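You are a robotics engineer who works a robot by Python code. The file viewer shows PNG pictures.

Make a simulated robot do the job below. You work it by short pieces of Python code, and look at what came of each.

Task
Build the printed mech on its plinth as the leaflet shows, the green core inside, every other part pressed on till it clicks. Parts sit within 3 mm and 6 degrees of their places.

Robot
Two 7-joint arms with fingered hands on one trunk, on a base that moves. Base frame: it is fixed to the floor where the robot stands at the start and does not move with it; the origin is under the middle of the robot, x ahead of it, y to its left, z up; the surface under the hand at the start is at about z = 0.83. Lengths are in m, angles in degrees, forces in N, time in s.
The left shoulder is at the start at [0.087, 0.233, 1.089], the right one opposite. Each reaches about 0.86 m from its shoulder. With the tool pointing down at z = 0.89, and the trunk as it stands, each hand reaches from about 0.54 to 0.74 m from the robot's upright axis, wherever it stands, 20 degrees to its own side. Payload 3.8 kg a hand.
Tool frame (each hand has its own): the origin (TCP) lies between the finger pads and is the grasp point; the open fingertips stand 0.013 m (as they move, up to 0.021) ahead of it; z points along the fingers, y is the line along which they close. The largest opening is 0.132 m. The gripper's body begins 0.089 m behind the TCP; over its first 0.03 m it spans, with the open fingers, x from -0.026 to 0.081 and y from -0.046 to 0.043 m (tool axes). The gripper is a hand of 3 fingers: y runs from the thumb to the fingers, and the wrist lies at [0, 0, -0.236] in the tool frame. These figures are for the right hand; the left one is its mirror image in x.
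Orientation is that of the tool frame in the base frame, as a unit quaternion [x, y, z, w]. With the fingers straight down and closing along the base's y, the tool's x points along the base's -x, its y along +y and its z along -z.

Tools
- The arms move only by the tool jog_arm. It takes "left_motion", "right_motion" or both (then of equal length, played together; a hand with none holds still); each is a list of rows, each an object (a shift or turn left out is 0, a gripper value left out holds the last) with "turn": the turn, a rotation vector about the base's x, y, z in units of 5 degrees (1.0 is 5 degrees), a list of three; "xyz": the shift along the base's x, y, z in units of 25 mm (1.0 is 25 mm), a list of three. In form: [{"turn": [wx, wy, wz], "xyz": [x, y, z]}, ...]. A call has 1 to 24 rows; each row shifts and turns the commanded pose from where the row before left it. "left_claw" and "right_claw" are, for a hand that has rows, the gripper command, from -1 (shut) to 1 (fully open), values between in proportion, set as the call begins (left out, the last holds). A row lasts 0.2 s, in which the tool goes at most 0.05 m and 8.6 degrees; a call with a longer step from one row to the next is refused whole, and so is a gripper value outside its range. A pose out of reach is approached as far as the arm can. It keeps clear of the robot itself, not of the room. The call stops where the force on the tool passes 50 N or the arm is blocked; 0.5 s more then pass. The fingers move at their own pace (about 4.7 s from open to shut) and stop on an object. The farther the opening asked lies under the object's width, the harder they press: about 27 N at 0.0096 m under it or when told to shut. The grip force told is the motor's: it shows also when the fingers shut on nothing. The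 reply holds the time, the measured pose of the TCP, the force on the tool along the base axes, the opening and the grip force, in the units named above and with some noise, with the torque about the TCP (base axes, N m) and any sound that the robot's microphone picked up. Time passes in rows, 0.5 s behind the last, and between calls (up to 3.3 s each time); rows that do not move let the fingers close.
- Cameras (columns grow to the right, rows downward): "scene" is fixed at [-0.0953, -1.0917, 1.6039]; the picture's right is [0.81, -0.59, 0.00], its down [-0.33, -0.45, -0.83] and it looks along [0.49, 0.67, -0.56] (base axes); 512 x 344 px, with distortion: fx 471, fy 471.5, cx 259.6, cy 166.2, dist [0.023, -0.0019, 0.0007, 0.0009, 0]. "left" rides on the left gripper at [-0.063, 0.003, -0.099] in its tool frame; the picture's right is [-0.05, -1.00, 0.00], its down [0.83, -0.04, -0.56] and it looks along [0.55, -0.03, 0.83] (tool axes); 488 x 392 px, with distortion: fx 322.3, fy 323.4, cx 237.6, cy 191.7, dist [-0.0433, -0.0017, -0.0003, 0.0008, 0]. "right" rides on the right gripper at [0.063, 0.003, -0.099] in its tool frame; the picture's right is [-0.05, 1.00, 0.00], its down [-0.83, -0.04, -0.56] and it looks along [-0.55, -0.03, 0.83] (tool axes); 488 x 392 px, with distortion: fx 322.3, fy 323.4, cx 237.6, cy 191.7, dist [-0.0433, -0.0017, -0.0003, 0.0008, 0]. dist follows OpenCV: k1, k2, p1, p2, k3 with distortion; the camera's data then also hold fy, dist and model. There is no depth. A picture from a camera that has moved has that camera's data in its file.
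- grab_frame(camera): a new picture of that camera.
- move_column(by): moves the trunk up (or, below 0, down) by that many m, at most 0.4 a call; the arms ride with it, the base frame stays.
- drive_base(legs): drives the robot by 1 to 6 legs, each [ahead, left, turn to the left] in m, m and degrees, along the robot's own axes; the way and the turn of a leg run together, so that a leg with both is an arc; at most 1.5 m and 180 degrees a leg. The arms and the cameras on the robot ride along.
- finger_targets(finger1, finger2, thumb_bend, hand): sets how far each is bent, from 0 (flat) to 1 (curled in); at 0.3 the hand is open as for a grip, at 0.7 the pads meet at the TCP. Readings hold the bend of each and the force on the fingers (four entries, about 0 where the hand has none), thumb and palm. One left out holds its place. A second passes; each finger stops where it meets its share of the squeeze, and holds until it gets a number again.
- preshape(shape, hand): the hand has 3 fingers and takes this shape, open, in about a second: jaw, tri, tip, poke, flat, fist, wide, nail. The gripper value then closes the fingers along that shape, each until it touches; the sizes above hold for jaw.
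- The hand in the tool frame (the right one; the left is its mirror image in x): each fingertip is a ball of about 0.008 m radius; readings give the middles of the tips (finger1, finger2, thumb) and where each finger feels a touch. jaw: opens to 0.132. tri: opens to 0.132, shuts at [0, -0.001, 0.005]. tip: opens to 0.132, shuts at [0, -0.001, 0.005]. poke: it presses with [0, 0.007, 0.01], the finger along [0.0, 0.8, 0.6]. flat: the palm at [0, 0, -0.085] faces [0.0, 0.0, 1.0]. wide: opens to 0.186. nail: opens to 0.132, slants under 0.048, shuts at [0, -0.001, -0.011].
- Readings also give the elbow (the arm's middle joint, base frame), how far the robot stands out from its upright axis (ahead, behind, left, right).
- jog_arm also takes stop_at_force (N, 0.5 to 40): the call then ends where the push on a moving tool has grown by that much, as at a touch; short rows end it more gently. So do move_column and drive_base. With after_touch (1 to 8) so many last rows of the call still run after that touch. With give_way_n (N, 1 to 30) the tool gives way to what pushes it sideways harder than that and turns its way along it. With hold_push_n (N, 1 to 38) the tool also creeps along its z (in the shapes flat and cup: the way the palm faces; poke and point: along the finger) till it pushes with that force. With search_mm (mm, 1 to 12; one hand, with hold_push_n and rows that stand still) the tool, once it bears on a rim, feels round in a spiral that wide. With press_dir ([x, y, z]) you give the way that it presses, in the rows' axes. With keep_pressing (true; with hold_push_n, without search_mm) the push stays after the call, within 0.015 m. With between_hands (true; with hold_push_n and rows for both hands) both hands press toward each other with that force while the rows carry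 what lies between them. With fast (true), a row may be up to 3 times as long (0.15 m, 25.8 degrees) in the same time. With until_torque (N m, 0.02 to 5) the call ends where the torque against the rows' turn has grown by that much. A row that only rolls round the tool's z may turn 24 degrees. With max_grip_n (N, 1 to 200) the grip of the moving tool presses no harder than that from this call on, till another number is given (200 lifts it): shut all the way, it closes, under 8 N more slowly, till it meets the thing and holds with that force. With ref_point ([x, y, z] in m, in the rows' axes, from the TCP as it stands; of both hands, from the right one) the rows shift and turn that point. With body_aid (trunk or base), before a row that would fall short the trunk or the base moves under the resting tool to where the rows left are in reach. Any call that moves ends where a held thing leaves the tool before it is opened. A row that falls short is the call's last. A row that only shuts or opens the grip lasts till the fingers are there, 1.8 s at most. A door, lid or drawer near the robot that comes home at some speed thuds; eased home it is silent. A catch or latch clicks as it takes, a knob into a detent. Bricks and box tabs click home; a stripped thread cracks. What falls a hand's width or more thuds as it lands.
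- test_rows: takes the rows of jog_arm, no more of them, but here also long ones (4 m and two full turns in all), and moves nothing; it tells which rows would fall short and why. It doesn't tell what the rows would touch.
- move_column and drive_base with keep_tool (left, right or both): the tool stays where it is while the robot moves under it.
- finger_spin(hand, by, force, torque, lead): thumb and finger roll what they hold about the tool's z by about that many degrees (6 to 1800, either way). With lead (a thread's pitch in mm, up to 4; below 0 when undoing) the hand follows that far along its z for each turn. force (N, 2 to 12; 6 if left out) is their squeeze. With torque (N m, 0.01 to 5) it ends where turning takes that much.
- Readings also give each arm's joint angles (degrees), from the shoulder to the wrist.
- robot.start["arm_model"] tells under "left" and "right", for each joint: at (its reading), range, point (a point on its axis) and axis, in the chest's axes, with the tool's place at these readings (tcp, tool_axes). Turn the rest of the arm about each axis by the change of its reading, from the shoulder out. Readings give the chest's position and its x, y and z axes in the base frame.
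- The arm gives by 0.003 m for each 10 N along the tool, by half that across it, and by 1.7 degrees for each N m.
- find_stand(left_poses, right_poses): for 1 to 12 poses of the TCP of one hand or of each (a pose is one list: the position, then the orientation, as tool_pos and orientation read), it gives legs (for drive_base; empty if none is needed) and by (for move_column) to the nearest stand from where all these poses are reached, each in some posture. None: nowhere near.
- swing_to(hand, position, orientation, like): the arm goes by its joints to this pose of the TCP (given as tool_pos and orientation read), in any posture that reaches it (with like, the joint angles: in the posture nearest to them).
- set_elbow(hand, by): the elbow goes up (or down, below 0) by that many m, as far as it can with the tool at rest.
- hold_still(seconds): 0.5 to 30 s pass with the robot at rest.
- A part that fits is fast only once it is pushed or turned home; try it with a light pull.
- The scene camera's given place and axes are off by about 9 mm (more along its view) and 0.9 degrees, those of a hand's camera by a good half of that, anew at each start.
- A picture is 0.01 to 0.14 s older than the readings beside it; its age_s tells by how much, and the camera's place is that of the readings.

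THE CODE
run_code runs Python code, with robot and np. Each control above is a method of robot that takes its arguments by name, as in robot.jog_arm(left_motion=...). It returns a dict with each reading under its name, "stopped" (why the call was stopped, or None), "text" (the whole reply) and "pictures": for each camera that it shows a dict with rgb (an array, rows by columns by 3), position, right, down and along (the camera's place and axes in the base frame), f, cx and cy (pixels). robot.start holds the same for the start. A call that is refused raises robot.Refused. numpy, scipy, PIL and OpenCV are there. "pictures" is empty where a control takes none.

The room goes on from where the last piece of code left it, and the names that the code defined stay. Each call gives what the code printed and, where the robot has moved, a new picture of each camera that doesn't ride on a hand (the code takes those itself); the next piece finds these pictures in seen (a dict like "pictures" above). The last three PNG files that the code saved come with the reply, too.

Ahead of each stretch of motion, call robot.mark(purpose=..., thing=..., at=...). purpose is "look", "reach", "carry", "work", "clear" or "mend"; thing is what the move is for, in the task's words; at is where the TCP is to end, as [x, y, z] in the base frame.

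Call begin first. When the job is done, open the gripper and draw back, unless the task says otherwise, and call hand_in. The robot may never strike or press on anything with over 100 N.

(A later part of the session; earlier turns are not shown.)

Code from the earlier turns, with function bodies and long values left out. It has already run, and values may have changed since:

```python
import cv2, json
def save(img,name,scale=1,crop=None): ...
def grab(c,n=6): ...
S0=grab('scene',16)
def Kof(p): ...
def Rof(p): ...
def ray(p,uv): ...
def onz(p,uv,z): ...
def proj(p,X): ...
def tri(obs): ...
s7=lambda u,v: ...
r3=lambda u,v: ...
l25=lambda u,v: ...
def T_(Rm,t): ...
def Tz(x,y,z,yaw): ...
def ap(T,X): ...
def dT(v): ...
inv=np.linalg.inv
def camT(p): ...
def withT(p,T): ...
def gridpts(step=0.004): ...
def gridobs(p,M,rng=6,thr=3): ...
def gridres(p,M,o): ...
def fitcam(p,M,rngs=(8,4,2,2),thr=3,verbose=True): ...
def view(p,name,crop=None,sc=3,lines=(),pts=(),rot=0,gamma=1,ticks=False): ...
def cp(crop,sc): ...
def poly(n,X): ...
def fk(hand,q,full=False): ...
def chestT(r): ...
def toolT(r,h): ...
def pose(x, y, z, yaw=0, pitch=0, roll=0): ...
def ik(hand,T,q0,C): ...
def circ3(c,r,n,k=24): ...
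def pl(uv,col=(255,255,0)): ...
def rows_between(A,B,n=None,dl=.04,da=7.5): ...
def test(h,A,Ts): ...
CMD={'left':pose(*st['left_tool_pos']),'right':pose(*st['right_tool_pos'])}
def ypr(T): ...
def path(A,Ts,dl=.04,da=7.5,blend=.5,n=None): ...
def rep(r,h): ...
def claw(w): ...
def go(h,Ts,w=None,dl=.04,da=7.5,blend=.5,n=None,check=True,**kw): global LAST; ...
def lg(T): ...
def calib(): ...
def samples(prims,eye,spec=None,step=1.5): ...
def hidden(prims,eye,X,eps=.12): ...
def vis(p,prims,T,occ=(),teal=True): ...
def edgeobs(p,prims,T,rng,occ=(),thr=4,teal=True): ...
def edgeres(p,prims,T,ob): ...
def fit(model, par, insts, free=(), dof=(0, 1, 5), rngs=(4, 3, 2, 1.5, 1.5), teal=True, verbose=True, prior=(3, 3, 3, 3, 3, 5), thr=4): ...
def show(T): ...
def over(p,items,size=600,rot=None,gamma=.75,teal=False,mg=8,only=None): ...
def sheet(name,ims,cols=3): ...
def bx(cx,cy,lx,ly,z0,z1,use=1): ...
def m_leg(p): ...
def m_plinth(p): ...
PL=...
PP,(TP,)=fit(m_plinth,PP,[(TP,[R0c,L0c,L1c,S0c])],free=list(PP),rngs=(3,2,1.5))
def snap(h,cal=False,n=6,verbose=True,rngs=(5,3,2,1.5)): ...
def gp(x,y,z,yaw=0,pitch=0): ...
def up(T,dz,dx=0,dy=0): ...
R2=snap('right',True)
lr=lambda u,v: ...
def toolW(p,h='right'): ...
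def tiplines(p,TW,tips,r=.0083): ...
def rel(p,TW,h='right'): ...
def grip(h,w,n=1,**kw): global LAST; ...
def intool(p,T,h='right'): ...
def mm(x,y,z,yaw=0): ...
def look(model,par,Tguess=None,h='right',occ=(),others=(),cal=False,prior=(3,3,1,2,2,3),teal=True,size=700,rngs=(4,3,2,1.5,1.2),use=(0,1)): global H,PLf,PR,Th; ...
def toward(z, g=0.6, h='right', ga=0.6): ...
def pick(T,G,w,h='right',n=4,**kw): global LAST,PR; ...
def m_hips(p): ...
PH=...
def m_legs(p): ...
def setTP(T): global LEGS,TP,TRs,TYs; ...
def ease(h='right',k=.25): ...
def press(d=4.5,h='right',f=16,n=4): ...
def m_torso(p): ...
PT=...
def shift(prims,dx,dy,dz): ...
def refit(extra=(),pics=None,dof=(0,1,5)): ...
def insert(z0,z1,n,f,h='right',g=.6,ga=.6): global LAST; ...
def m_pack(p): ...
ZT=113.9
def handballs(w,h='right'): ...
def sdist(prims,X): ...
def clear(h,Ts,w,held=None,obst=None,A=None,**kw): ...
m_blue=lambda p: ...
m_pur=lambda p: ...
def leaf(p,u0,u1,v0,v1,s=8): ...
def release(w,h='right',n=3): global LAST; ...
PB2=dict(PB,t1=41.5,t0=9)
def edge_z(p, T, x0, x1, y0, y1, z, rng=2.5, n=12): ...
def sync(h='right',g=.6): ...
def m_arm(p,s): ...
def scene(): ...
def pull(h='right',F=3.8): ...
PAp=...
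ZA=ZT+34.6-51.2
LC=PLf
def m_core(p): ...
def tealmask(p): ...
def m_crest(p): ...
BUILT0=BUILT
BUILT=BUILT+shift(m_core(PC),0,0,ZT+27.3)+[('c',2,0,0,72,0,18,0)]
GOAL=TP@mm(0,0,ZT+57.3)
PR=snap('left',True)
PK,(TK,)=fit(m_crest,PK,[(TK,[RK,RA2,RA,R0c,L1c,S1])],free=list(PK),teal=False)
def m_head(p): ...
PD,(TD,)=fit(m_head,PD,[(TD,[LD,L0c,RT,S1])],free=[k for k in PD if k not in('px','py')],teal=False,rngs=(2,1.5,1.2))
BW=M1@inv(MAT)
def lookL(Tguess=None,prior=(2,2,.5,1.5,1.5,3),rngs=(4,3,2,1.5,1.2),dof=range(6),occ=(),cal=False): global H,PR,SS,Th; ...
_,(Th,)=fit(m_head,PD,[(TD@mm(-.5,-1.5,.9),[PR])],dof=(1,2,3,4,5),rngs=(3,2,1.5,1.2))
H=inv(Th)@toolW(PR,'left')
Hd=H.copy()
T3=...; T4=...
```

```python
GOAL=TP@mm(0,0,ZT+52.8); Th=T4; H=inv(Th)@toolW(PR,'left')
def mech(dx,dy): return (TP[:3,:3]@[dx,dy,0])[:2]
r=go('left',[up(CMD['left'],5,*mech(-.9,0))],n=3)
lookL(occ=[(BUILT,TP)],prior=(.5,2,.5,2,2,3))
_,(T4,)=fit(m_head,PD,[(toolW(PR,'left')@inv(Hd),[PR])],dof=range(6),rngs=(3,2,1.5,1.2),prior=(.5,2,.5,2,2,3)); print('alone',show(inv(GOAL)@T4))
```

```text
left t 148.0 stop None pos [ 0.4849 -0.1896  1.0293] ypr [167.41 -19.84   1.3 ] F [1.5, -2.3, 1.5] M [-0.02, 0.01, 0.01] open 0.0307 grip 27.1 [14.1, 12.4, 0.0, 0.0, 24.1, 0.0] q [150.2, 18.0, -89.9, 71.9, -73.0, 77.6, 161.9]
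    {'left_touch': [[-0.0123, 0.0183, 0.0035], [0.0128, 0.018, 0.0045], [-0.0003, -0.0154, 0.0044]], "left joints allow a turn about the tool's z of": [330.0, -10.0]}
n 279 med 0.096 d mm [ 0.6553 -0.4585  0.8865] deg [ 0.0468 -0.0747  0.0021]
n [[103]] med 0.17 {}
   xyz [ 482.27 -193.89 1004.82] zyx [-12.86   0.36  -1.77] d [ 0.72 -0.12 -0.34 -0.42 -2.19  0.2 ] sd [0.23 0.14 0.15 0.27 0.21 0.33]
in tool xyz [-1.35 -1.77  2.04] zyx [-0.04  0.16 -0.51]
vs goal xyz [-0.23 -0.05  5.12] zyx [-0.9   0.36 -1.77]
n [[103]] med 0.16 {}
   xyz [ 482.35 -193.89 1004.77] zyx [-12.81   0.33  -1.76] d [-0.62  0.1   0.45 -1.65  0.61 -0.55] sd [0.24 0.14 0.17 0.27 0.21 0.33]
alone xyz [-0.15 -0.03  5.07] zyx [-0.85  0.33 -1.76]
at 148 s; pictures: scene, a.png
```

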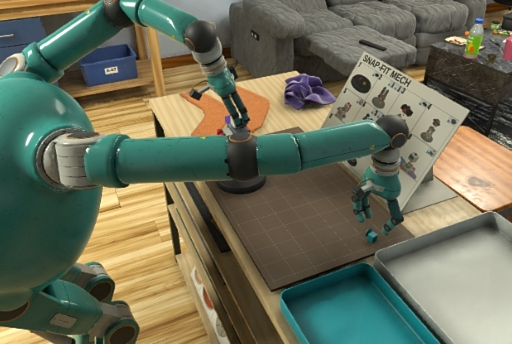

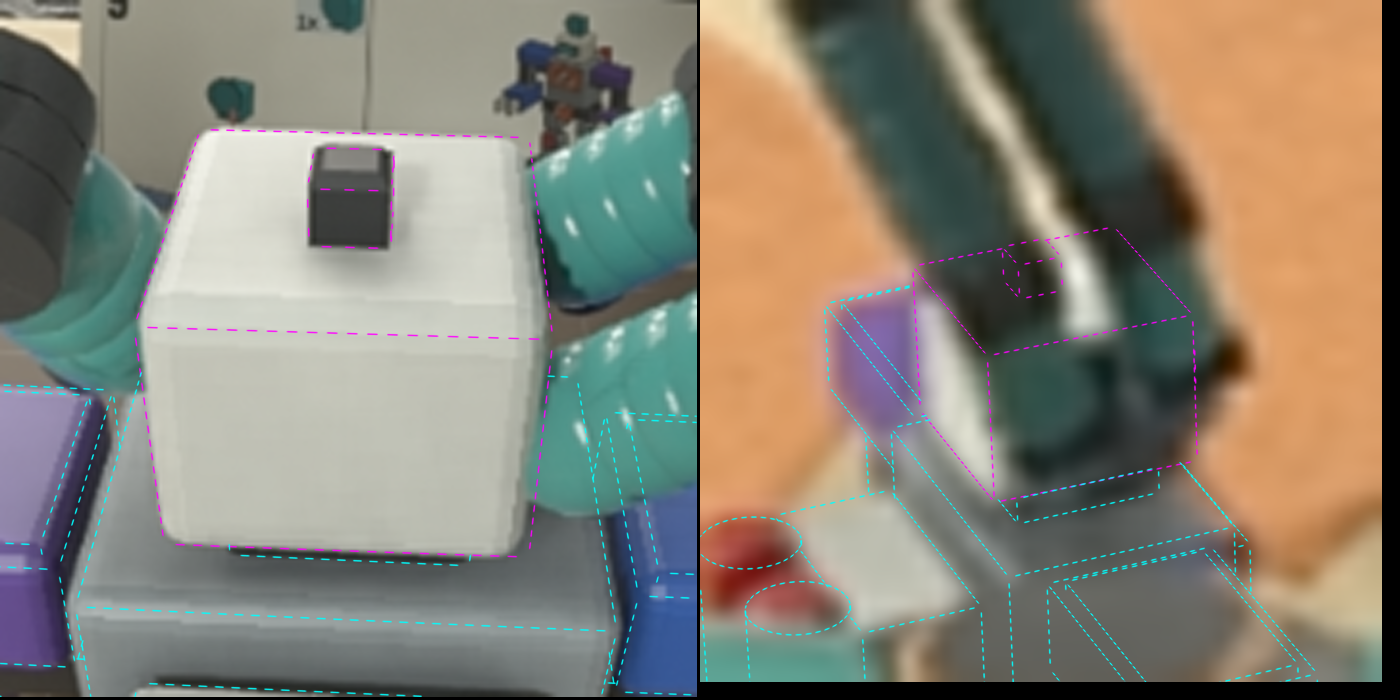

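```python
Th=T4; H=inv(Th)@toolW(PR,'left')
r=insert(5.3,-1.5,5,9,h='left',g=.5,ga=.75)
lookL(occ=[(BUILT,TP)],prior=(.5,2,.5,2,2,3))
```

```text
left t 149.9 stop None pos [ 0.484  -0.191   1.0234] ypr [167.78 -20.28   0.15] F [0.3, -4.1, 3.7] M [-0.01, 0.03, 0.02] open 0.0304 grip 27.8 [13.6, 13.7, 0.1, 0.1, 23.6, 0.1] q [150.5, 17.1, -90.6, 71.7, -73.5, 77.9, 163.0]
    {'left_touch': [[-0.0113, 0.0181, 0.0042], [0.0128, 0.0185, 0.0036], [-0.0001, -0.0166, 0.0048]], "left joints allow a turn about the tool's z of": [330.0, -10.0], 'heard': 'snap'}
n 247 med 0.095 d mm [1.3287 0.3526 0.0349] deg [ 0.0585 -0.0251  0.0801]
n [[104]] med 0.15 {}
   xyz [ 481.85 -194.02 1000.01] zyx [-12.76  -0.67  -0.97] d [ 0.23  0.15  0.03 -0.4  -0.57 -0.73] sd [0.21 0.15 0.14 0.29 0.2  0.33]
in tool xyz [-1.05 -1.59  2.03] zyx [-0.71 -0.45 -0.88]
vs goal xyz [-0.61 -0.26  0.31] zyx [-0.8  -0.67 -0.97]
at 150 s; pictures: scene, a.png
```

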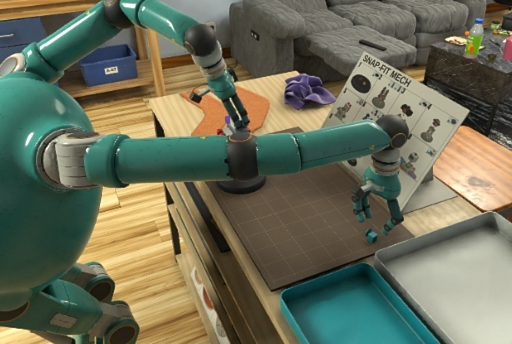

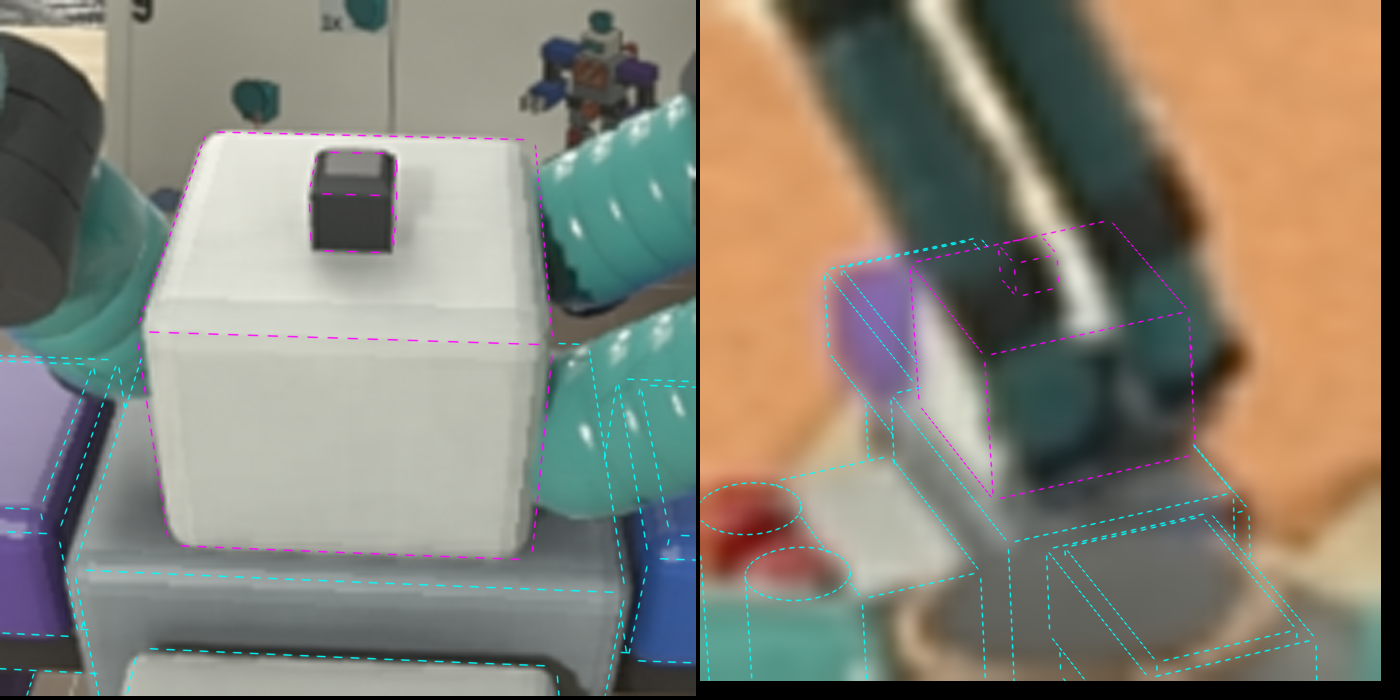

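```python
r=go('left',[up(CMD['left'],3.8,0,-1.5)],n=3)
lookL(occ=[(BUILT,TP)],prior=(.5,2,.5,2,2,3))
```

```text
left t 150.6 stop None pos [ 0.4842 -0.1912  1.0236] ypr [167.74 -20.04  -0.07] F [0.2, -2.1, -0.7] M [-0.01, -0.03, -0.03] open 0.0301 grip 27.0 [12.8, 13.0, 0.0, 0.0, 24.1, 0.1] q [150.5, 16.8, -90.6, 71.2, -73.3, 78.2, 162.7]
    {'left_touch': [[-0.0116, 0.0171, 0.0036], [0.0121, 0.0172, 0.0042], [0.0001, -0.0168, 0.0041]], "left joints allow a turn about the tool's z of": [330.0, -10.0]}
n 240 med 0.09 d mm [ 1.3663  0.1547 -0.046 ] deg [-0.0193 -0.0689 -0.0018]
n [[104]] med 0.17 {}
   xyz [ 481.9  -194.27 1000.  ] zyx [-12.6   -0.65  -1.18] d [-0.01 -0.06 -0.22 -0.31 -0.14  0.11] sd [0.21 0.17 0.15 0.3  0.2  0.35]
in tool xyz [-1.06 -1.65  1.81] zyx [-0.6  -0.59 -1.2 ]
vs goal xyz [-0.51 -0.5   0.3 ] zyx [-0.64 -0.65 -1.18]
at 151 s; pictures: scene, a.png
```

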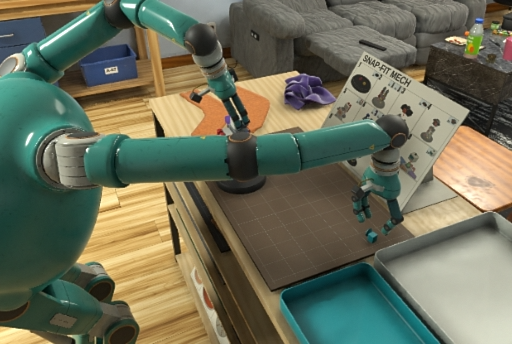

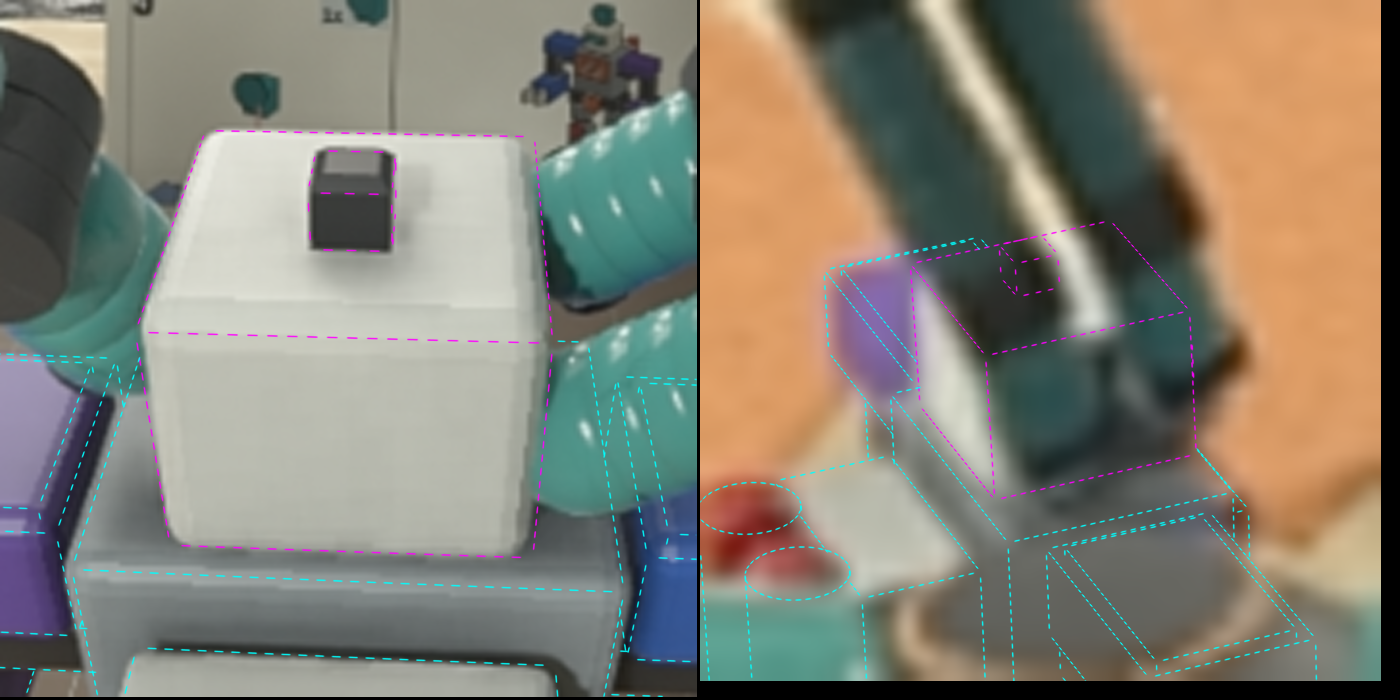

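```python
r=go('left',[up(CMD['left'],1.2,0,-.6)],n=1)
assert r['left_wrist_force'][2]<-1.2
robot.mark(purpose='clear',thing='head',at=[.445,-.055,1.015])
r=robot.jog_arm(left_motion=[{},{},{},{'xyz':[0,0,.08]}],left_claw=claw(.048)); LAST=r; CMD['left']=up(CMD['left'],2); rep(r,'left')
assert r['left_opening']>.043
ZH=ZT+52.7
BUILT=BUILT0+shift(m_head(PD),0,0,ZH)+[('c',2,0,0,72,0,18,0)]
Ts=[up(CMD['left'],46,-8,2),pose(.455,-.11,1.065,135,-32),pose(.445,-.055,1.015,105,-45)]
c=clear('left',Ts,.05,dl=.03); c2=clear('left',Ts,.132,dl=.03); assert c[1:].min()>=4 and c2[1:].min()>4
r=go('left',Ts,w=.132,dl=.03,n=15)
PLf=snap('left'); PR=snap('right')
T=refit(pics=[PLf])
_,(TDs,)=fit(m_head,PD,[(TP@mm(0,0,ZH),[PLf],[(BUILT0,TP)])],dof=(0,2,4),rngs=(3,2,1.5,1.2)); print(show(inv(TP)@TDs))
_,(TK,)=fit(m_crest,PK,[(TK,[PR])],teal=False,rngs=(3,2,1.5,1.2))
view(PLf,'l.png',sc=2.8,rot=2)
```

```text
left t 151.1 stop None pos [ 0.4852 -0.1909  1.0241] ypr [167.85 -19.91  -0.15] F [0.4, 1.1, -4.2] M [0.01, 0.0, -0.03] open 0.0301 grip 26.8 [11.8, 11.9, 0.0, 0.0, 24.1, 0.0] q [150.5, 16.6, -90.5, 70.8, -73.2, 78.4, 162.6]
    {'left_touch': [[-0.0122, 0.0168, 0.0042], [0.0125, 0.0169, 0.0047], [-0.0007, -0.0169, 0.0039]], "left joints allow a turn about the tool's z of": [330.0, -10.0]}
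left t 153.1 stop None pos [ 0.4844 -0.1918  1.0284] ypr [167.86 -20.04  -0.05] F [-0.2, 0.5, 0.3] M [-0.02, 0.0, 0.01] open 0.048 grip 0.1 [0.0, 0.0, 0.0, 0.0, 0.0, 0.0] q [150.8, 16.6, -90.3, 70.5, -73.0, 78.7, 162.4]
    {"left joints allow a turn about the tool's z of": [330.0, -10.0]}
12 rows
 hand [ 8 10 21 26 27 33 39 48 52 53 56 61] 
 held [999 999 999 999 999 999 999 999 999 999 999 999] 
 other hand [294 300 310 330 354 374 391 407 419 432 445 457]
12 rows
 hand [12 28 48 43 41 43 53 58 60 64 75 77] 
 held [999 999 999 999 999 999 999 999 999 999 999 999] 
 other hand [262 273 283 303 328 353 374 394 411 428 446 461]
left t 156.6 stop None pos [ 0.4451 -0.0557  1.0165] ypr [104.62 -45.34  -0.41] F [0.6, -0.8, 0.5] M [0.06, -0.01, 0.02] open 0.1321 grip 0.0 [0.0, 0.0, 0.1, 0.0, 0.0, 0.0] q [127.2, 65.2, -79.4, 122.3, -81.4, 42.0, 104.1]
    {"left joints allow a turn about the tool's z of": [270.0, -70.0]}
n 496 med 0.057 d mm [ 0.2833 -0.7013  0.3815] deg [ 0.0241 -0.0608  0.0412]
n 146 med 0.077 d mm [-0.4528 -0.4167  0.7102] deg [-0.0776  0.1269  0.0443]
n [[1329]] med 0.32 {}
   xyz [ 482.76 -194.38  833.  ] zyx [-11.92   0.     0.  ] d [ 0.35 -0.42  0.04] sd [0.06 0.08 0.07]
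n [[134]] med 0.38 {}
   xyz [ 482.94 -193.98 1000.73] zyx [-11.96   0.41   0.  ] d [0.45 1.13 0.41] sd [0.2  0.11 0.46]
xyz [  0.45   0.   167.73] zyx [0.   0.41 0.  ]
n [[121]] med 0.18 {}
   xyz [ 593.27 -582.87  833.  ] zyx [91.54  0.    0.  ] d [-0.   -0.03 -0.11] sd [0.05 0.1  0.38]
at 157 s; pictures: scene, l.png
```

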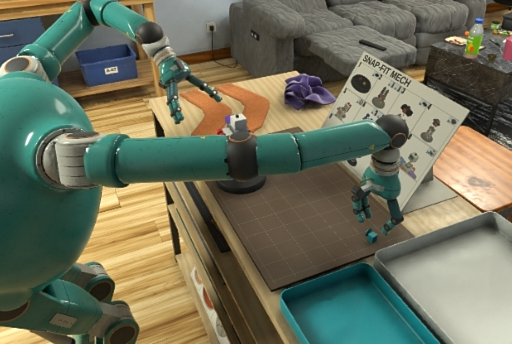

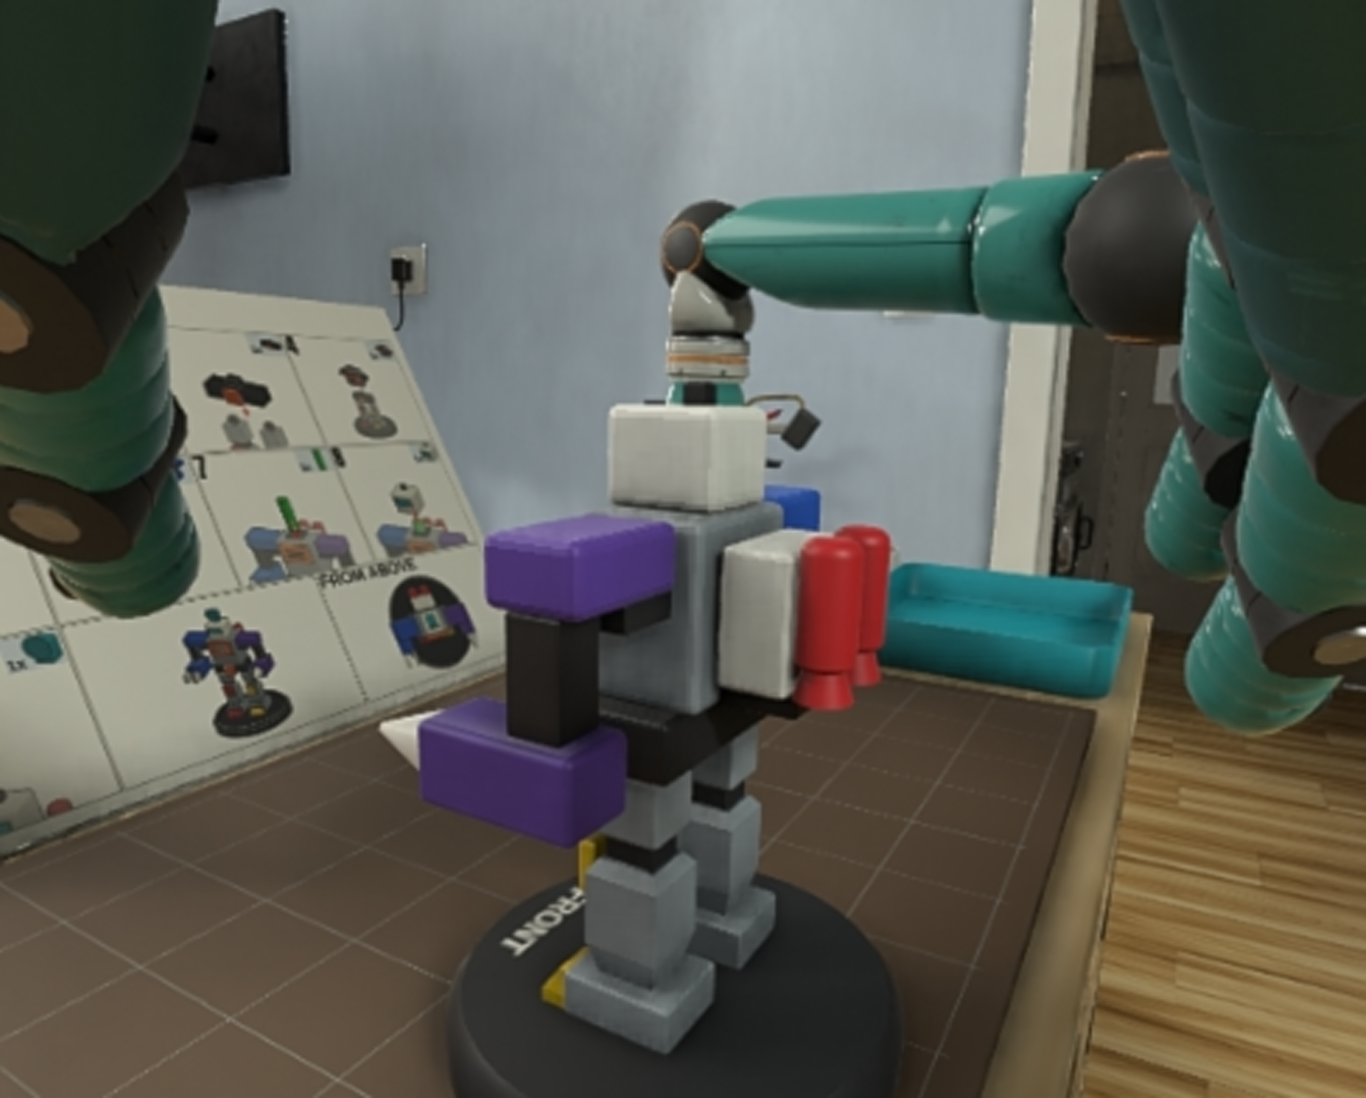

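```python
GK=gp(2.5,0,18.7,-90)
robot.mark(purpose='reach',thing='crest',at=(BW@TK@GK)[:3,3].tolist())
sync(g=.3)
r=pick(TK,GK,.032,max_grip_n=20)
GOAL=TP@mm(-3,0,ZH+28.3)
def fingermask(p,h='right'):
    TW=toolW(p,h); m=np.zeros(p['rgbf'].shape[:2],np.uint8); tips=np.array(LAST[h+'_fingertips'])
    for t,d,rr in zip(tips,([0,.017,-.013],[0,.017,-.013],[0,-.010,-.020]),(.0082,.0082,.009)):
        for s in np.linspace(0,1.5,10):
            c=ap(TW,t+np.array(d)*s); cv2.fillConvexPoly(m,proj(p,circ3(c,rr+.002*s,c-p['position'])).round().astype(np.int32),1)
    return m>0
PR=snap('right'); PR['mask']=fingermask(PR)
_,(Th,)=fit(m_crest,PK,[(TK@mm(0,0,.7),[PR])],teal=False,dof=(0,1,3,4,5),rngs=(6,4,3,2,1.5),prior=(3,3,1,2,5,5),thr=2.5); H=inv(Th)@toolW(PR); print(show(GK@inv(H)))
sheet('a.png',[over(PR,[(m_crest(PK),Th)],900,mg=40)])
```

```text
sync [ 0.8801 -2.6442 -0.0604]
right t 157.6 stop None pos [ 0.5937 -0.5799  0.8574] ypr [ 1.03  0.11 -0.23] F [-0.4, -0.2, -0.6] M [0.0, -0.02, 0.01] open 0.0309 grip 0.1 [0.0, 0.0, 0.0, 0.0, 0.1, 0.0] q [100.3, 73.0, -74.7, 32.5, 97.9, -88.7, -108.5]
    {"right joints allow a turn about the tool's z of": [280.0, -60.0]}
grasp error (tool axes) [-0.099   1.2285  0.172 ] [ 0.0497  0.2519 -0.1789]
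right t 158.9 stop None pos [ 0.5942 -0.5787  0.8573] ypr [ 1.15  0.23 -0.12] F [0.0, 0.2, -0.2] M [0.0, 0.01, -0.05] open 0.0174 grip 19.7 [9.2, 8.3, 0.1, 0.0, 17.8, 0.1] q [100.4, 72.9, -74.6, 32.6, 97.9, -88.7, -108.3]
    {'left_mean force': [0.02, -0.29, -0.15], 'right_mean force': [-0.06, 0.0, 0.23], 'right_touch': [[0.0111, 0.0107, 0.005], [-0.0105, 0.0107, 0.0044], [0.0005, -0.0106, 0.0028]], "right joints allow a turn about the tool's z of": [280.0, -60.0]}
[[0.012, 0.0152, 0.0045], [-0.0121, 0.0158, 0.005], [0.0001, -0.0157, 0.0031]]
n 107 med 0.082 d mm [-0.0866  0.7624 -0.3186] deg [-0.0766  0.0839  0.1283]
n [[62]] med 0.19 {}
   xyz [ 593.77 -582.99  833.7 ] zyx [92.65  0.7  -1.14] d [-0.14 -0.5  -1.15  0.69  1.12] sd [0.15 0.15 0.71 0.4  0.68]
xyz [0.09 0.22 0.2 ] zyx [ 1.28  0.71 -0.83]
at 159 s; pictures: scene, a.png
```

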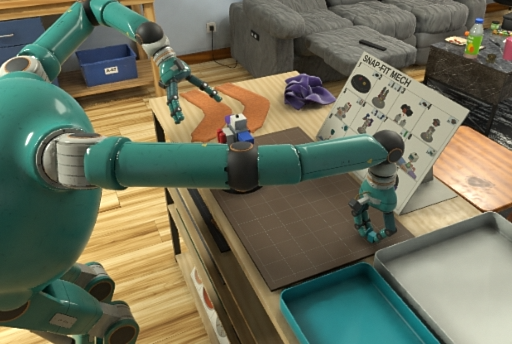

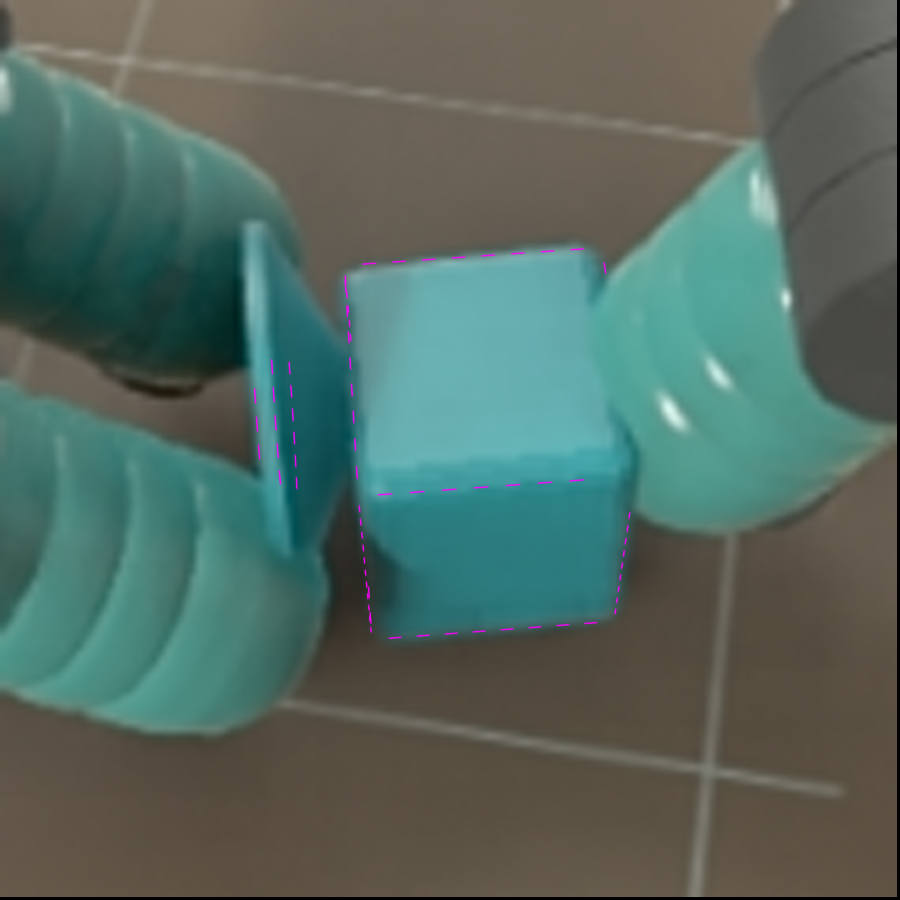

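```python
Ts=[up(CMD['right'],40,-5,5),BW@GOAL@mm(60,-170,0,35)@H,BW@GOAL@mm(5,-45,28,0)@H,BW@GOAL@mm(0,0,26)@H,BW@GOAL@mm(0,0,12)@H]
c=clear('right',Ts,.018,m_crest(PK),dl=.035,da=8,blend=.4); assert c.min()>=3
robot.mark(purpose='carry',thing='crest',at=(BW@GOAL@H)[:3,3].tolist())
r=go('right',Ts,dl=.035,da=8,blend=.4)
def lookK(prior=(1,1,1,1.5,1.5,2),rngs=(3,2,1.5,1.2)):
    global PR,PLf,Th,H
    PR=snap('right'); PLf=snap('left'); PR['mask']=fingermask(PR)
    TW=toolW(PR); m=np.zeros(PLf['rgbf'].shape[:2],np.uint8)
    for t,d,rr in zip(np.array(LAST['right_fingertips'])[[0,2]],([0,.017,-.013],[0,-.010,-.020]),(.0082,.009)):
        for s in np.linspace(0,1.5,10):
            c=ap(TW,t+np.array(d)*s); cv2.fillConvexPoly(m,proj(PLf,circ3(c,rr+.002*s,c-PLf['position'])).round().astype(np.int32),1)
    PLf['mask']=m>0
    _,(Th,)=fit(m_crest,PK,[(TW@inv(H),[PR,PLf],[(BUILT,TP)])],teal=False,dof=range(6),rngs=rngs,prior=prior,thr=2.5); H=inv(Th)@TW
    print('in tool',show(GK@inv(H))); print('vs goal',show(inv(GOAL)@Th))
    sheet('a.png',[over(p,[(m_crest(PK),Th),(BUILT,TP)],750,only=1,mg=m) for p,m in((PR,45),(PLf,22))])
lookK()
_,(TDs,)=fit(m_head,dict(PD,z=27.2),[(TP@mm(0,0,ZH+.3),[PR,PLf],[(m_crest(PK),Th),(BUILT0,TP)])],dof=(0,1,2,5),rngs=(3,2,1.5,1.2)); print('head',show(inv(TP)@TDs))
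T=refit([(m_crest(PK),Th)])
```

```text
17 rows
 hand [245 231 208 187 168 153 141 129 120 103  84  67  59  48  36  24  15] 
 held [303 286 260 234 209 185 163 145 131 112  89  65  50  49  31  17   8] 
 other hand [474 456 432 404 374 345 319 296 276 259 241 223 208 182 154 129 118]
right t 162.8 stop None pos [ 0.4846 -0.1924  1.0653] ypr [-104.06   -0.38    0.44] F [1.1, 0.3, 0.2] M [0.0, -0.05, -0.02] open 0.0174 grip 20.1 [9.2, 8.1, 0.1, 0.0, 17.7, 0.0] q [133.0, 72.0, -74.7, 98.3, 114.3, -103.7, 73.4]
    {'right_touch': [[0.0115, 0.0096, 0.0054], [-0.0101, 0.0105, 0.0041], [-0.0004, -0.0103, 0.0027]], "right joints allow a turn about the tool's z of": [100.0, -250.0]}
n 550 med 0.113 d mm [-0.8842 -0.217  -0.5142] deg [-0.0429  0.0613 -0.0623]
n 489 med 0.066 d mm [ 0.3647 -0.7074  0.5588] deg [ 0.0093 -0.0768  0.1147]
n [[75, 97]] med 0.19 {}
   xyz [ 479.14 -193.15 1041.93] zyx [-10.25   0.41  -0.69] d [ 0.1   0.34  0.68 -0.2   0.14  2.16] sd [0.06 0.13 0.09 0.46 0.25 0.33]
in tool xyz [0.18 0.57 0.87] zyx [ 3.44  0.88 -1.  ]
vs goal xyz [-0.44  0.03 14.03] zyx [ 1.71  0.41 -0.69]
n [[76, 187]] med 0.33 {}
   xyz [ 482.79 -193.63 1000.05] zyx [-12.52   0.     0.  ] d [ 0.23  0.32  0.15 -0.56] sd [0.09 0.08 0.08 0.36]
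head xyz [  0.23   0.32 167.05] zyx [-0.56  0.    0.  ]
n [[483, 1354]] med 0.32 {}
   xyz [ 482.6  -193.78  833.  ] zyx [-12.02   0.     0.  ] d [ 0.07  0.13 -0.06] sd [0.03 0.04 0.06]
at 163 s; pictures: scene, a.png
```

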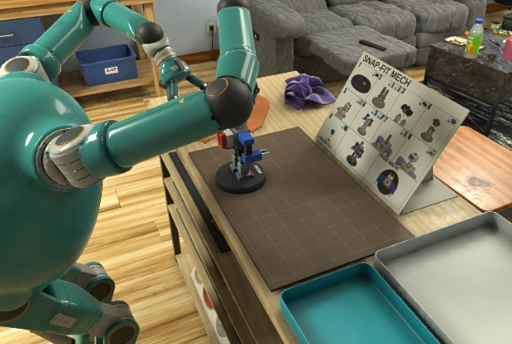

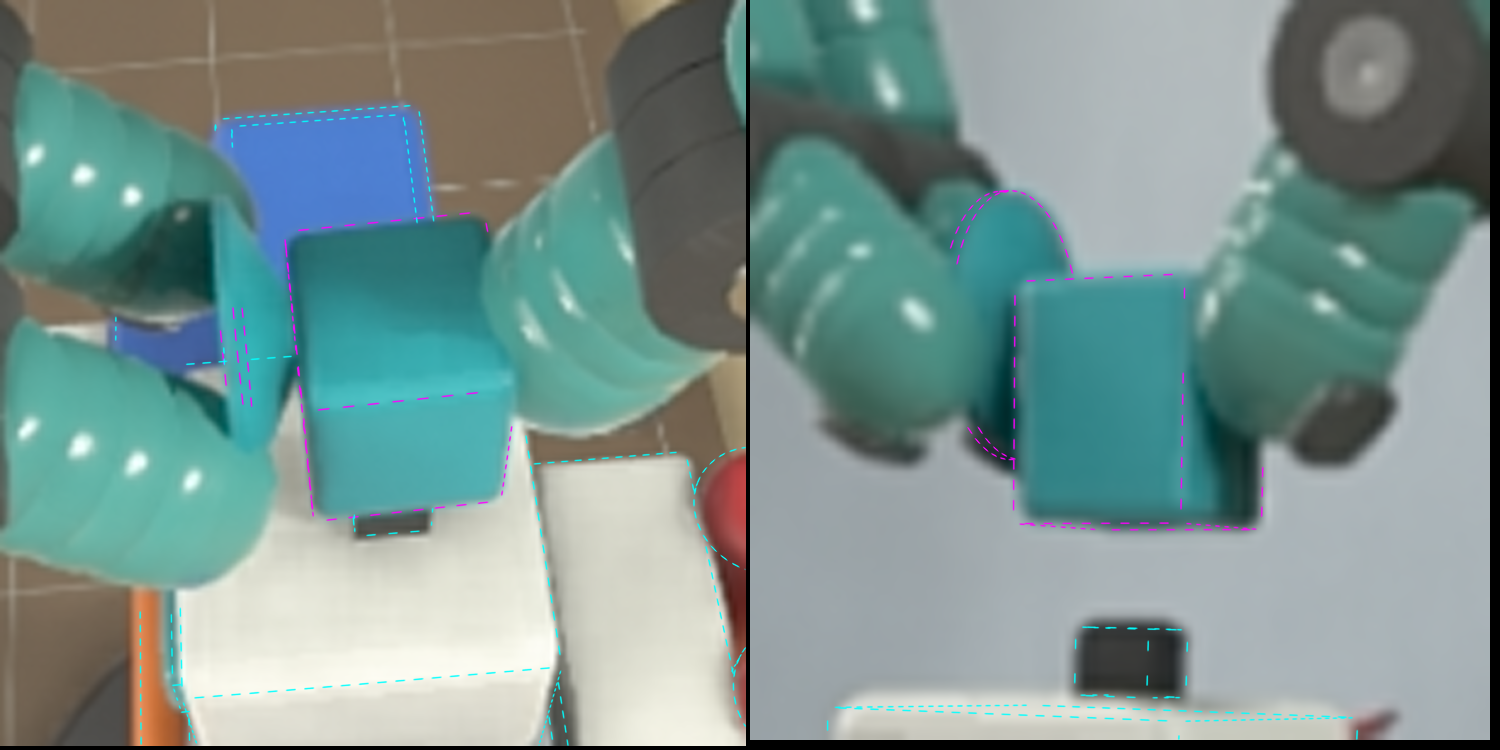

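```python
setTP(T); GOAL=TP@mm(-2.95,.1,ZH+28.5)
robot.mark(purpose='work',thing='crest: press onto the head',at=(BW@GOAL@H)[:3,3].tolist())
r=insert(9,-2,6,8,g=.7,ga=.8)
lookK()
```

```text
right t 164.9 stop None pos [ 0.4843 -0.1921  1.0513] ypr [-104.94   -1.25    0.82] F [1.2, 1.0, 2.3] M [0.01, 0.0, -0.01] open 0.0173 grip 20.2 [7.0, 7.1, 0.1, 0.0, 13.7, 0.0] q [131.3, 73.1, -74.6, 100.6, 113.4, -101.3, 74.7]
    {'right_touch': [[0.0109, 0.0107, 0.0061], [-0.0088, 0.0116, 0.004], [0.0006, -0.0108, 0.005]], "right joints allow a turn about the tool's z of": [100.0, -250.0], 'heard': 'snap'}
n 554 med 0.112 d mm [0.1389 0.0535 0.0745] deg [-0.1102 -0.0153 -0.0037]
n 506 med 0.06 d mm [ 0.2791 -0.8002  0.4851] deg [-0.0201 -0.0645  0.1006]
n [[75, 90]] med 0.23 {}
   xyz [ 479.66 -193.79 1027.68] zyx [-12.27  -0.56  -1.38] d [ 0.05 -0.29  0.02 -1.48 -0.57 -1.05] sd [0.07 0.11 0.12 0.52 0.26 0.35]
in tool xyz [0.25 0.29 0.89] zyx [ 2.4   0.28 -2.49]
vs goal xyz [ 0.08 -0.73 -0.42] zyx [-0.26 -0.56 -1.38]
at 165 s; pictures: scene, a.png
```

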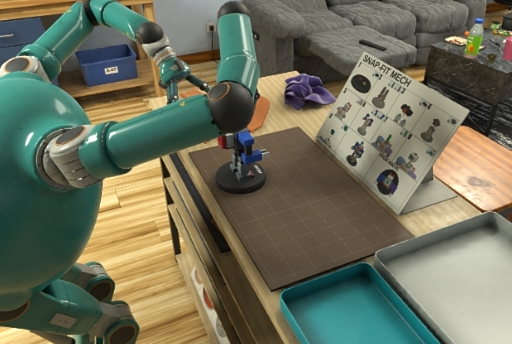

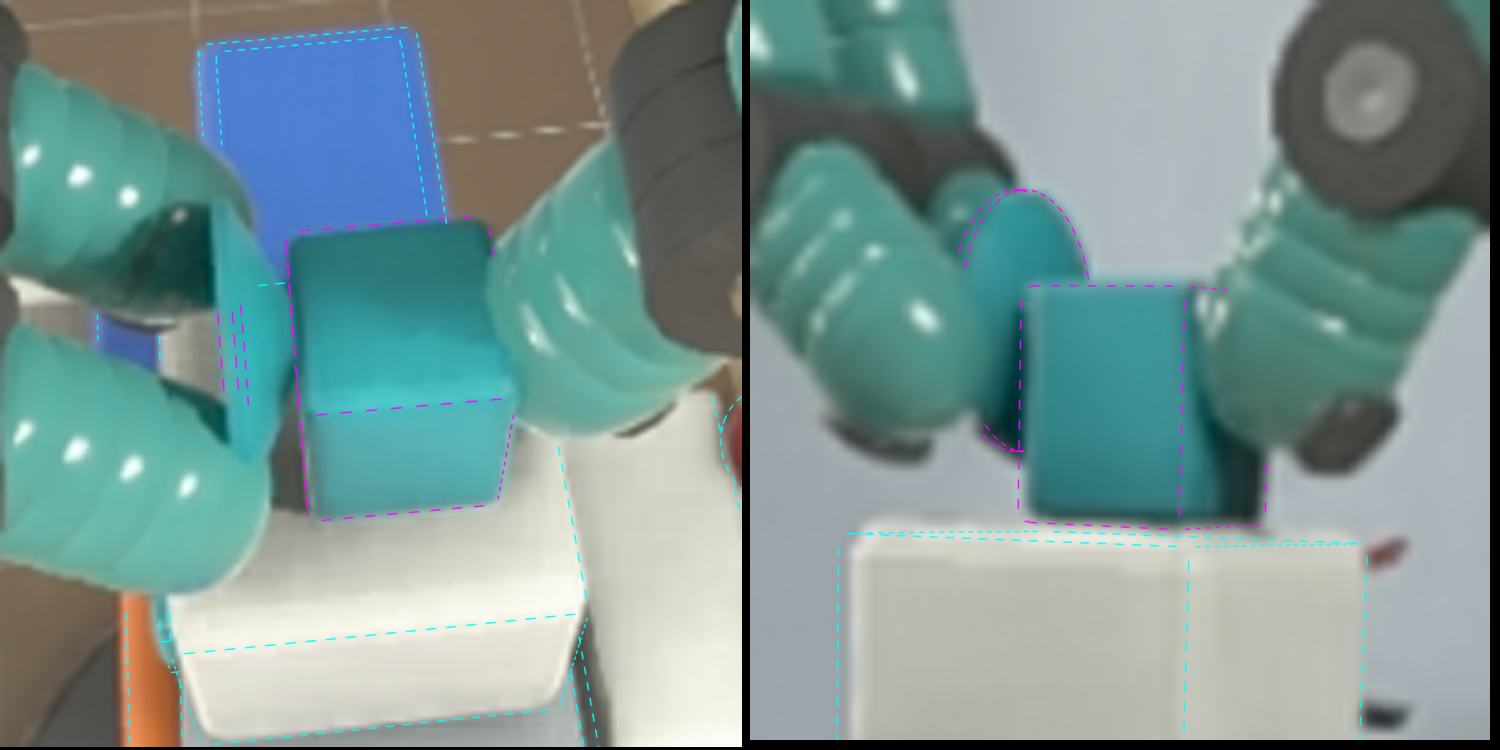

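```python
r=pull(F=2.8)
lookK()
```

```text
right t 165.7 stop None pos [ 0.4843 -0.1921  1.0517] ypr [-104.95   -1.16    0.75] F [0.6, 0.4, -1.0] M [0.01, -0.01, 0.03] open 0.0171 grip 14.3 [6.9, 7.1, 0.1, 0.1, 13.6, 0.0] q [131.3, 73.1, -74.6, 100.4, 113.4, -101.5, 74.6]
    {'right_touch': [[0.0109, 0.0104, 0.0046], [-0.0101, 0.0107, 0.0043], [-0.0007, -0.011, 0.0039]], "right joints allow a turn about the tool's z of": [100.0, -250.0]}
n 549 med 0.114 d mm [0.2069 0.1534 0.176 ] deg [-0.0921 -0.0242 -0.0084]
n 498 med 0.063 d mm [ 0.3111 -0.744   0.5143] deg [-0.0038 -0.0722  0.0795]
n [[75, 91]] med 0.24 {}
   xyz [ 479.78 -193.95 1027.61] zyx [-12.25  -0.43  -1.04] d [ 0.14  0.01 -0.43  0.4   0.05  0.03] sd [0.07 0.12 0.15 0.53 0.25 0.33]
in tool xyz [0.39 0.29 0.46] zyx [ 2.43  0.33 -2.08]
vs goal xyz [ 0.23 -0.86 -0.49] zyx [-0.23 -0.43 -1.04]
at 166 s; pictures: scene, a.png
```

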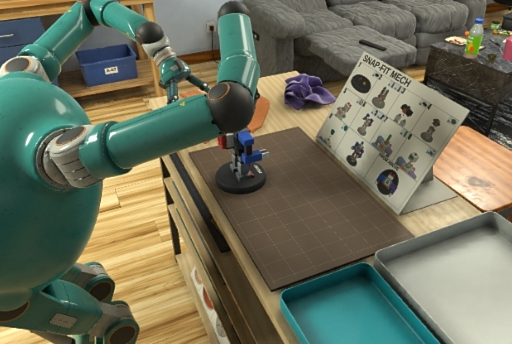

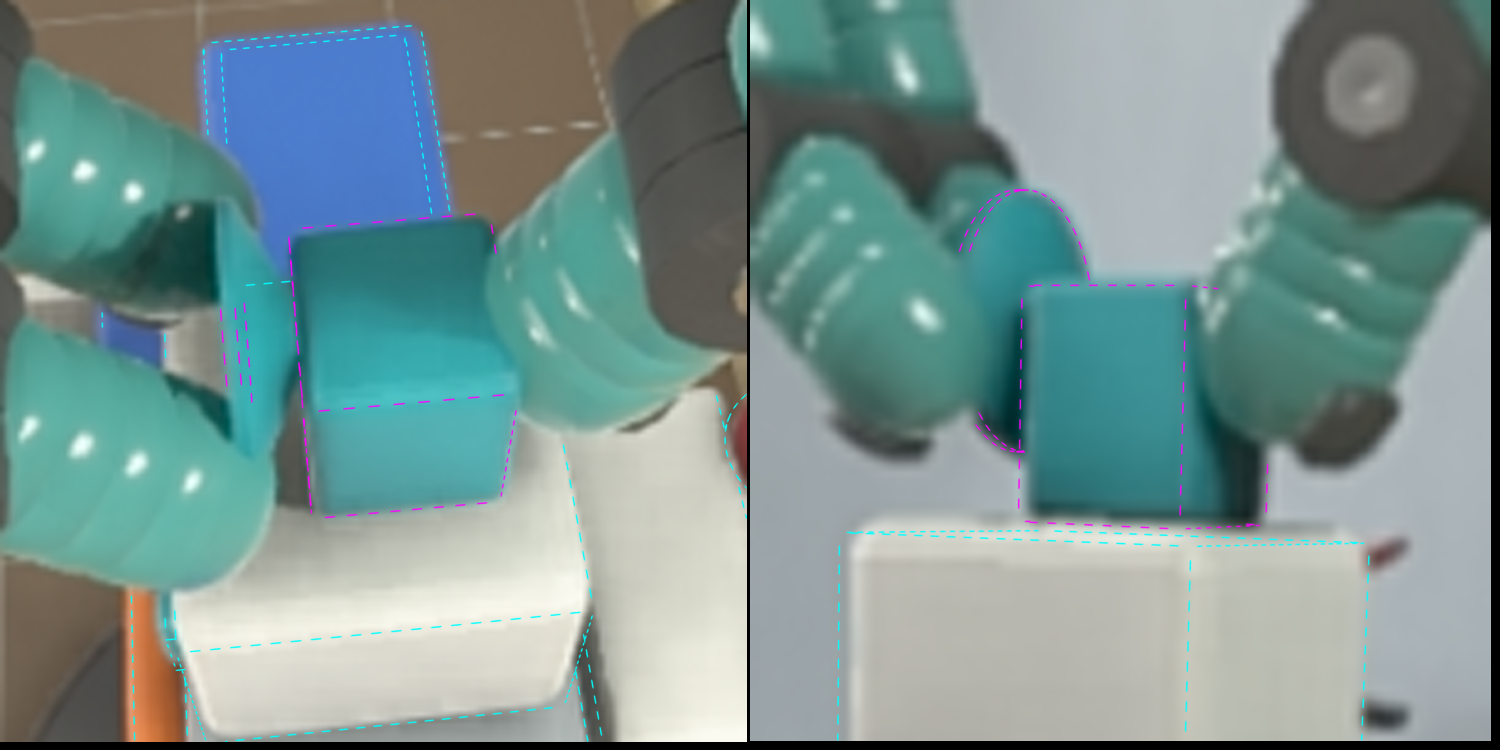

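```python
r=go('right',[up(CMD['right'],.8)],n=1)
assert r['right_wrist_force'][2]<-1.0
robot.mark(purpose='clear',thing='crest',at=[.45,-.35,1.10])
r=release(.044); assert r['right_opening']>.038
RF=snap('right'); RF['mask']=fingermask(RF); SF=scene()
BUILT=BUILT+shift(m_crest(PK),-3,0,ZH+28.3)
Ts=[up(CMD['right'],44),pose(.45,-.35,1.10,-100)]
c=clear('right',Ts,.044,dl=.03); assert c.min()>=4
r=go('right',Ts,w=.132,n=13,max_grip_n=200)
LF=snap('left'); SF2=scene()
parts={'red leg':(m_leg,PL,(0,-22,18.3)),'yellow leg':(m_leg,PL,(0,22,18.3)),'hips':(m_hips,PH,(0,0,96.5)),'torso':(m_torso,PT,(0,0,ZT)),'backpack':(m_pack,PB2,(-31,0,ZT+7.3)),'blue arm':(m_blue,PAp,(0,-49.3,ZA)),'purple arm':(m_pur,PAp,(0,49.3,ZA)),'head':(m_head,dict(PD,z=27.5),(0,0,ZH)),'crest':(m_crest,PK,(-3,0,ZH+28.2))}
for n,(m,pp,o) in parts.items():
    oc=[(m2(p2),TP@mm(*o2)) for k,(m2,p2,o2) in parts.items() if k!=n]
    _,(T,)=fit(m,pp,[(TP@mm(*o),[LF,RF,SF],oc)],dof=range(6),rngs=(3,2,1.5,1.2),verbose=False,teal=n!='crest')
    print(n,show(inv(TP@mm(*o))@T))
view(LF,'l.png',sc=2.8,rot=2); view(SF,'s.png',(195,105,295,205),10,gamma=.8)
d=np.abs(SF2['rgbf']-S0['rgbf']).max(2); save(np.dstack([np.clip(d*4,0,255)]*3),'d.png',2)
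```

```text
right t 166.1 stop None pos [ 0.4849 -0.1925  1.0522] ypr [-104.95   -1.16    0.75] F [0.3, 0.9, -1.6] M [-0.01, -0.02, 0.03] open 0.017 grip 14.1 [6.0, 6.3, 0.0, 0.1, 12.4, 0.0] q [131.3, 73.0, -74.6, 100.4, 113.4, -101.5, 74.6]
    {'right_touch': [[0.0105, 0.0101, 0.0048], [-0.0106, 0.0114, 0.005], [0.0006, -0.0109, 0.0041]], "right joints allow a turn about the tool's z of": [100.0, -250.0]}
right t 168.1 stop None pos [ 0.4844 -0.1925  1.0537] ypr [-104.95   -1.23    0.66] F [0.3, -0.3, -0.6] M [-0.02, 0.01, 0.0] open 0.0431 grip 0.0 [0.0, 0.1, 0.0, 0.0, 0.1, 0.0] q [131.4, 73.0, -74.6, 100.3, 113.5, -101.6, 74.6]
    {'left_mean force': [-0.04, -0.16, 0.15], 'right_mean force': [0.11, 0.06, -0.66], "right joints allow a turn about the tool's z of": [100.0, -250.0]}
n 604 med 0.112 d mm [-0.3    -0.6698  0.6641] deg [-0.0988  0.0904  0.0399]
8 rows
 hand [ 11  15  26  37  56  80  94 107] 
 held [999 999 999 999 999 999 999 999] 
 other hand [108 119 134 153 176 200 225 247]
right t 171.1 stop None pos [ 0.4478 -0.3523  1.1015] ypr [-100.14    0.09   -0.07] F [-0.7, 0.2, -0.5] M [-0.01, 0.01, 0.01] open 0.1318 grip 0.0 [0.0, 0.1, 0.0, 0.1, 0.1, 0.0] q [133.4, 92.8, -73.4, 97.2, 114.1, -113.8, 49.7]
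    {"right joints allow a turn about the tool's z of": [120.0, -220.0]}
n 492 med 0.063 d mm [ 0.2568 -0.7649  0.5515] deg [-0.0075 -0.065   0.0925]
red leg xyz [ 0.65 -1.32  0.23] zyx [ 0.16 -0.67 -1.42]
yellow leg xyz [ 0.9  -1.56 -0.36] zyx [-0.28 -0.39 -0.91]
hips xyz [-0.61 -5.18  0.35] zyx [-6.12  2.52 -4.91]
torso xyz [ 0.36  0.4  -0.44] zyx [2.53 0.75 0.43]
backpack xyz [ 0.35 -0.67  0.27] zyx [ 1.06 -1.69 -1.27]
blue arm xyz [-0.94  1.41  0.38] zyx [1.51 0.58 1.68]
purple arm xyz [-0.09 -0.94 -0.  ] zyx [-1.54 -0.   -1.03]
head xyz [ 0.74 -0.1   0.02] zyx [-0.14 -0.79 -0.55]
crest xyz [ 0.38 -0.44 -0.16] zyx [ 0.09 -0.47 -1.29]
at 171 s; pictures: scene, l.png, s.png, d.png
```

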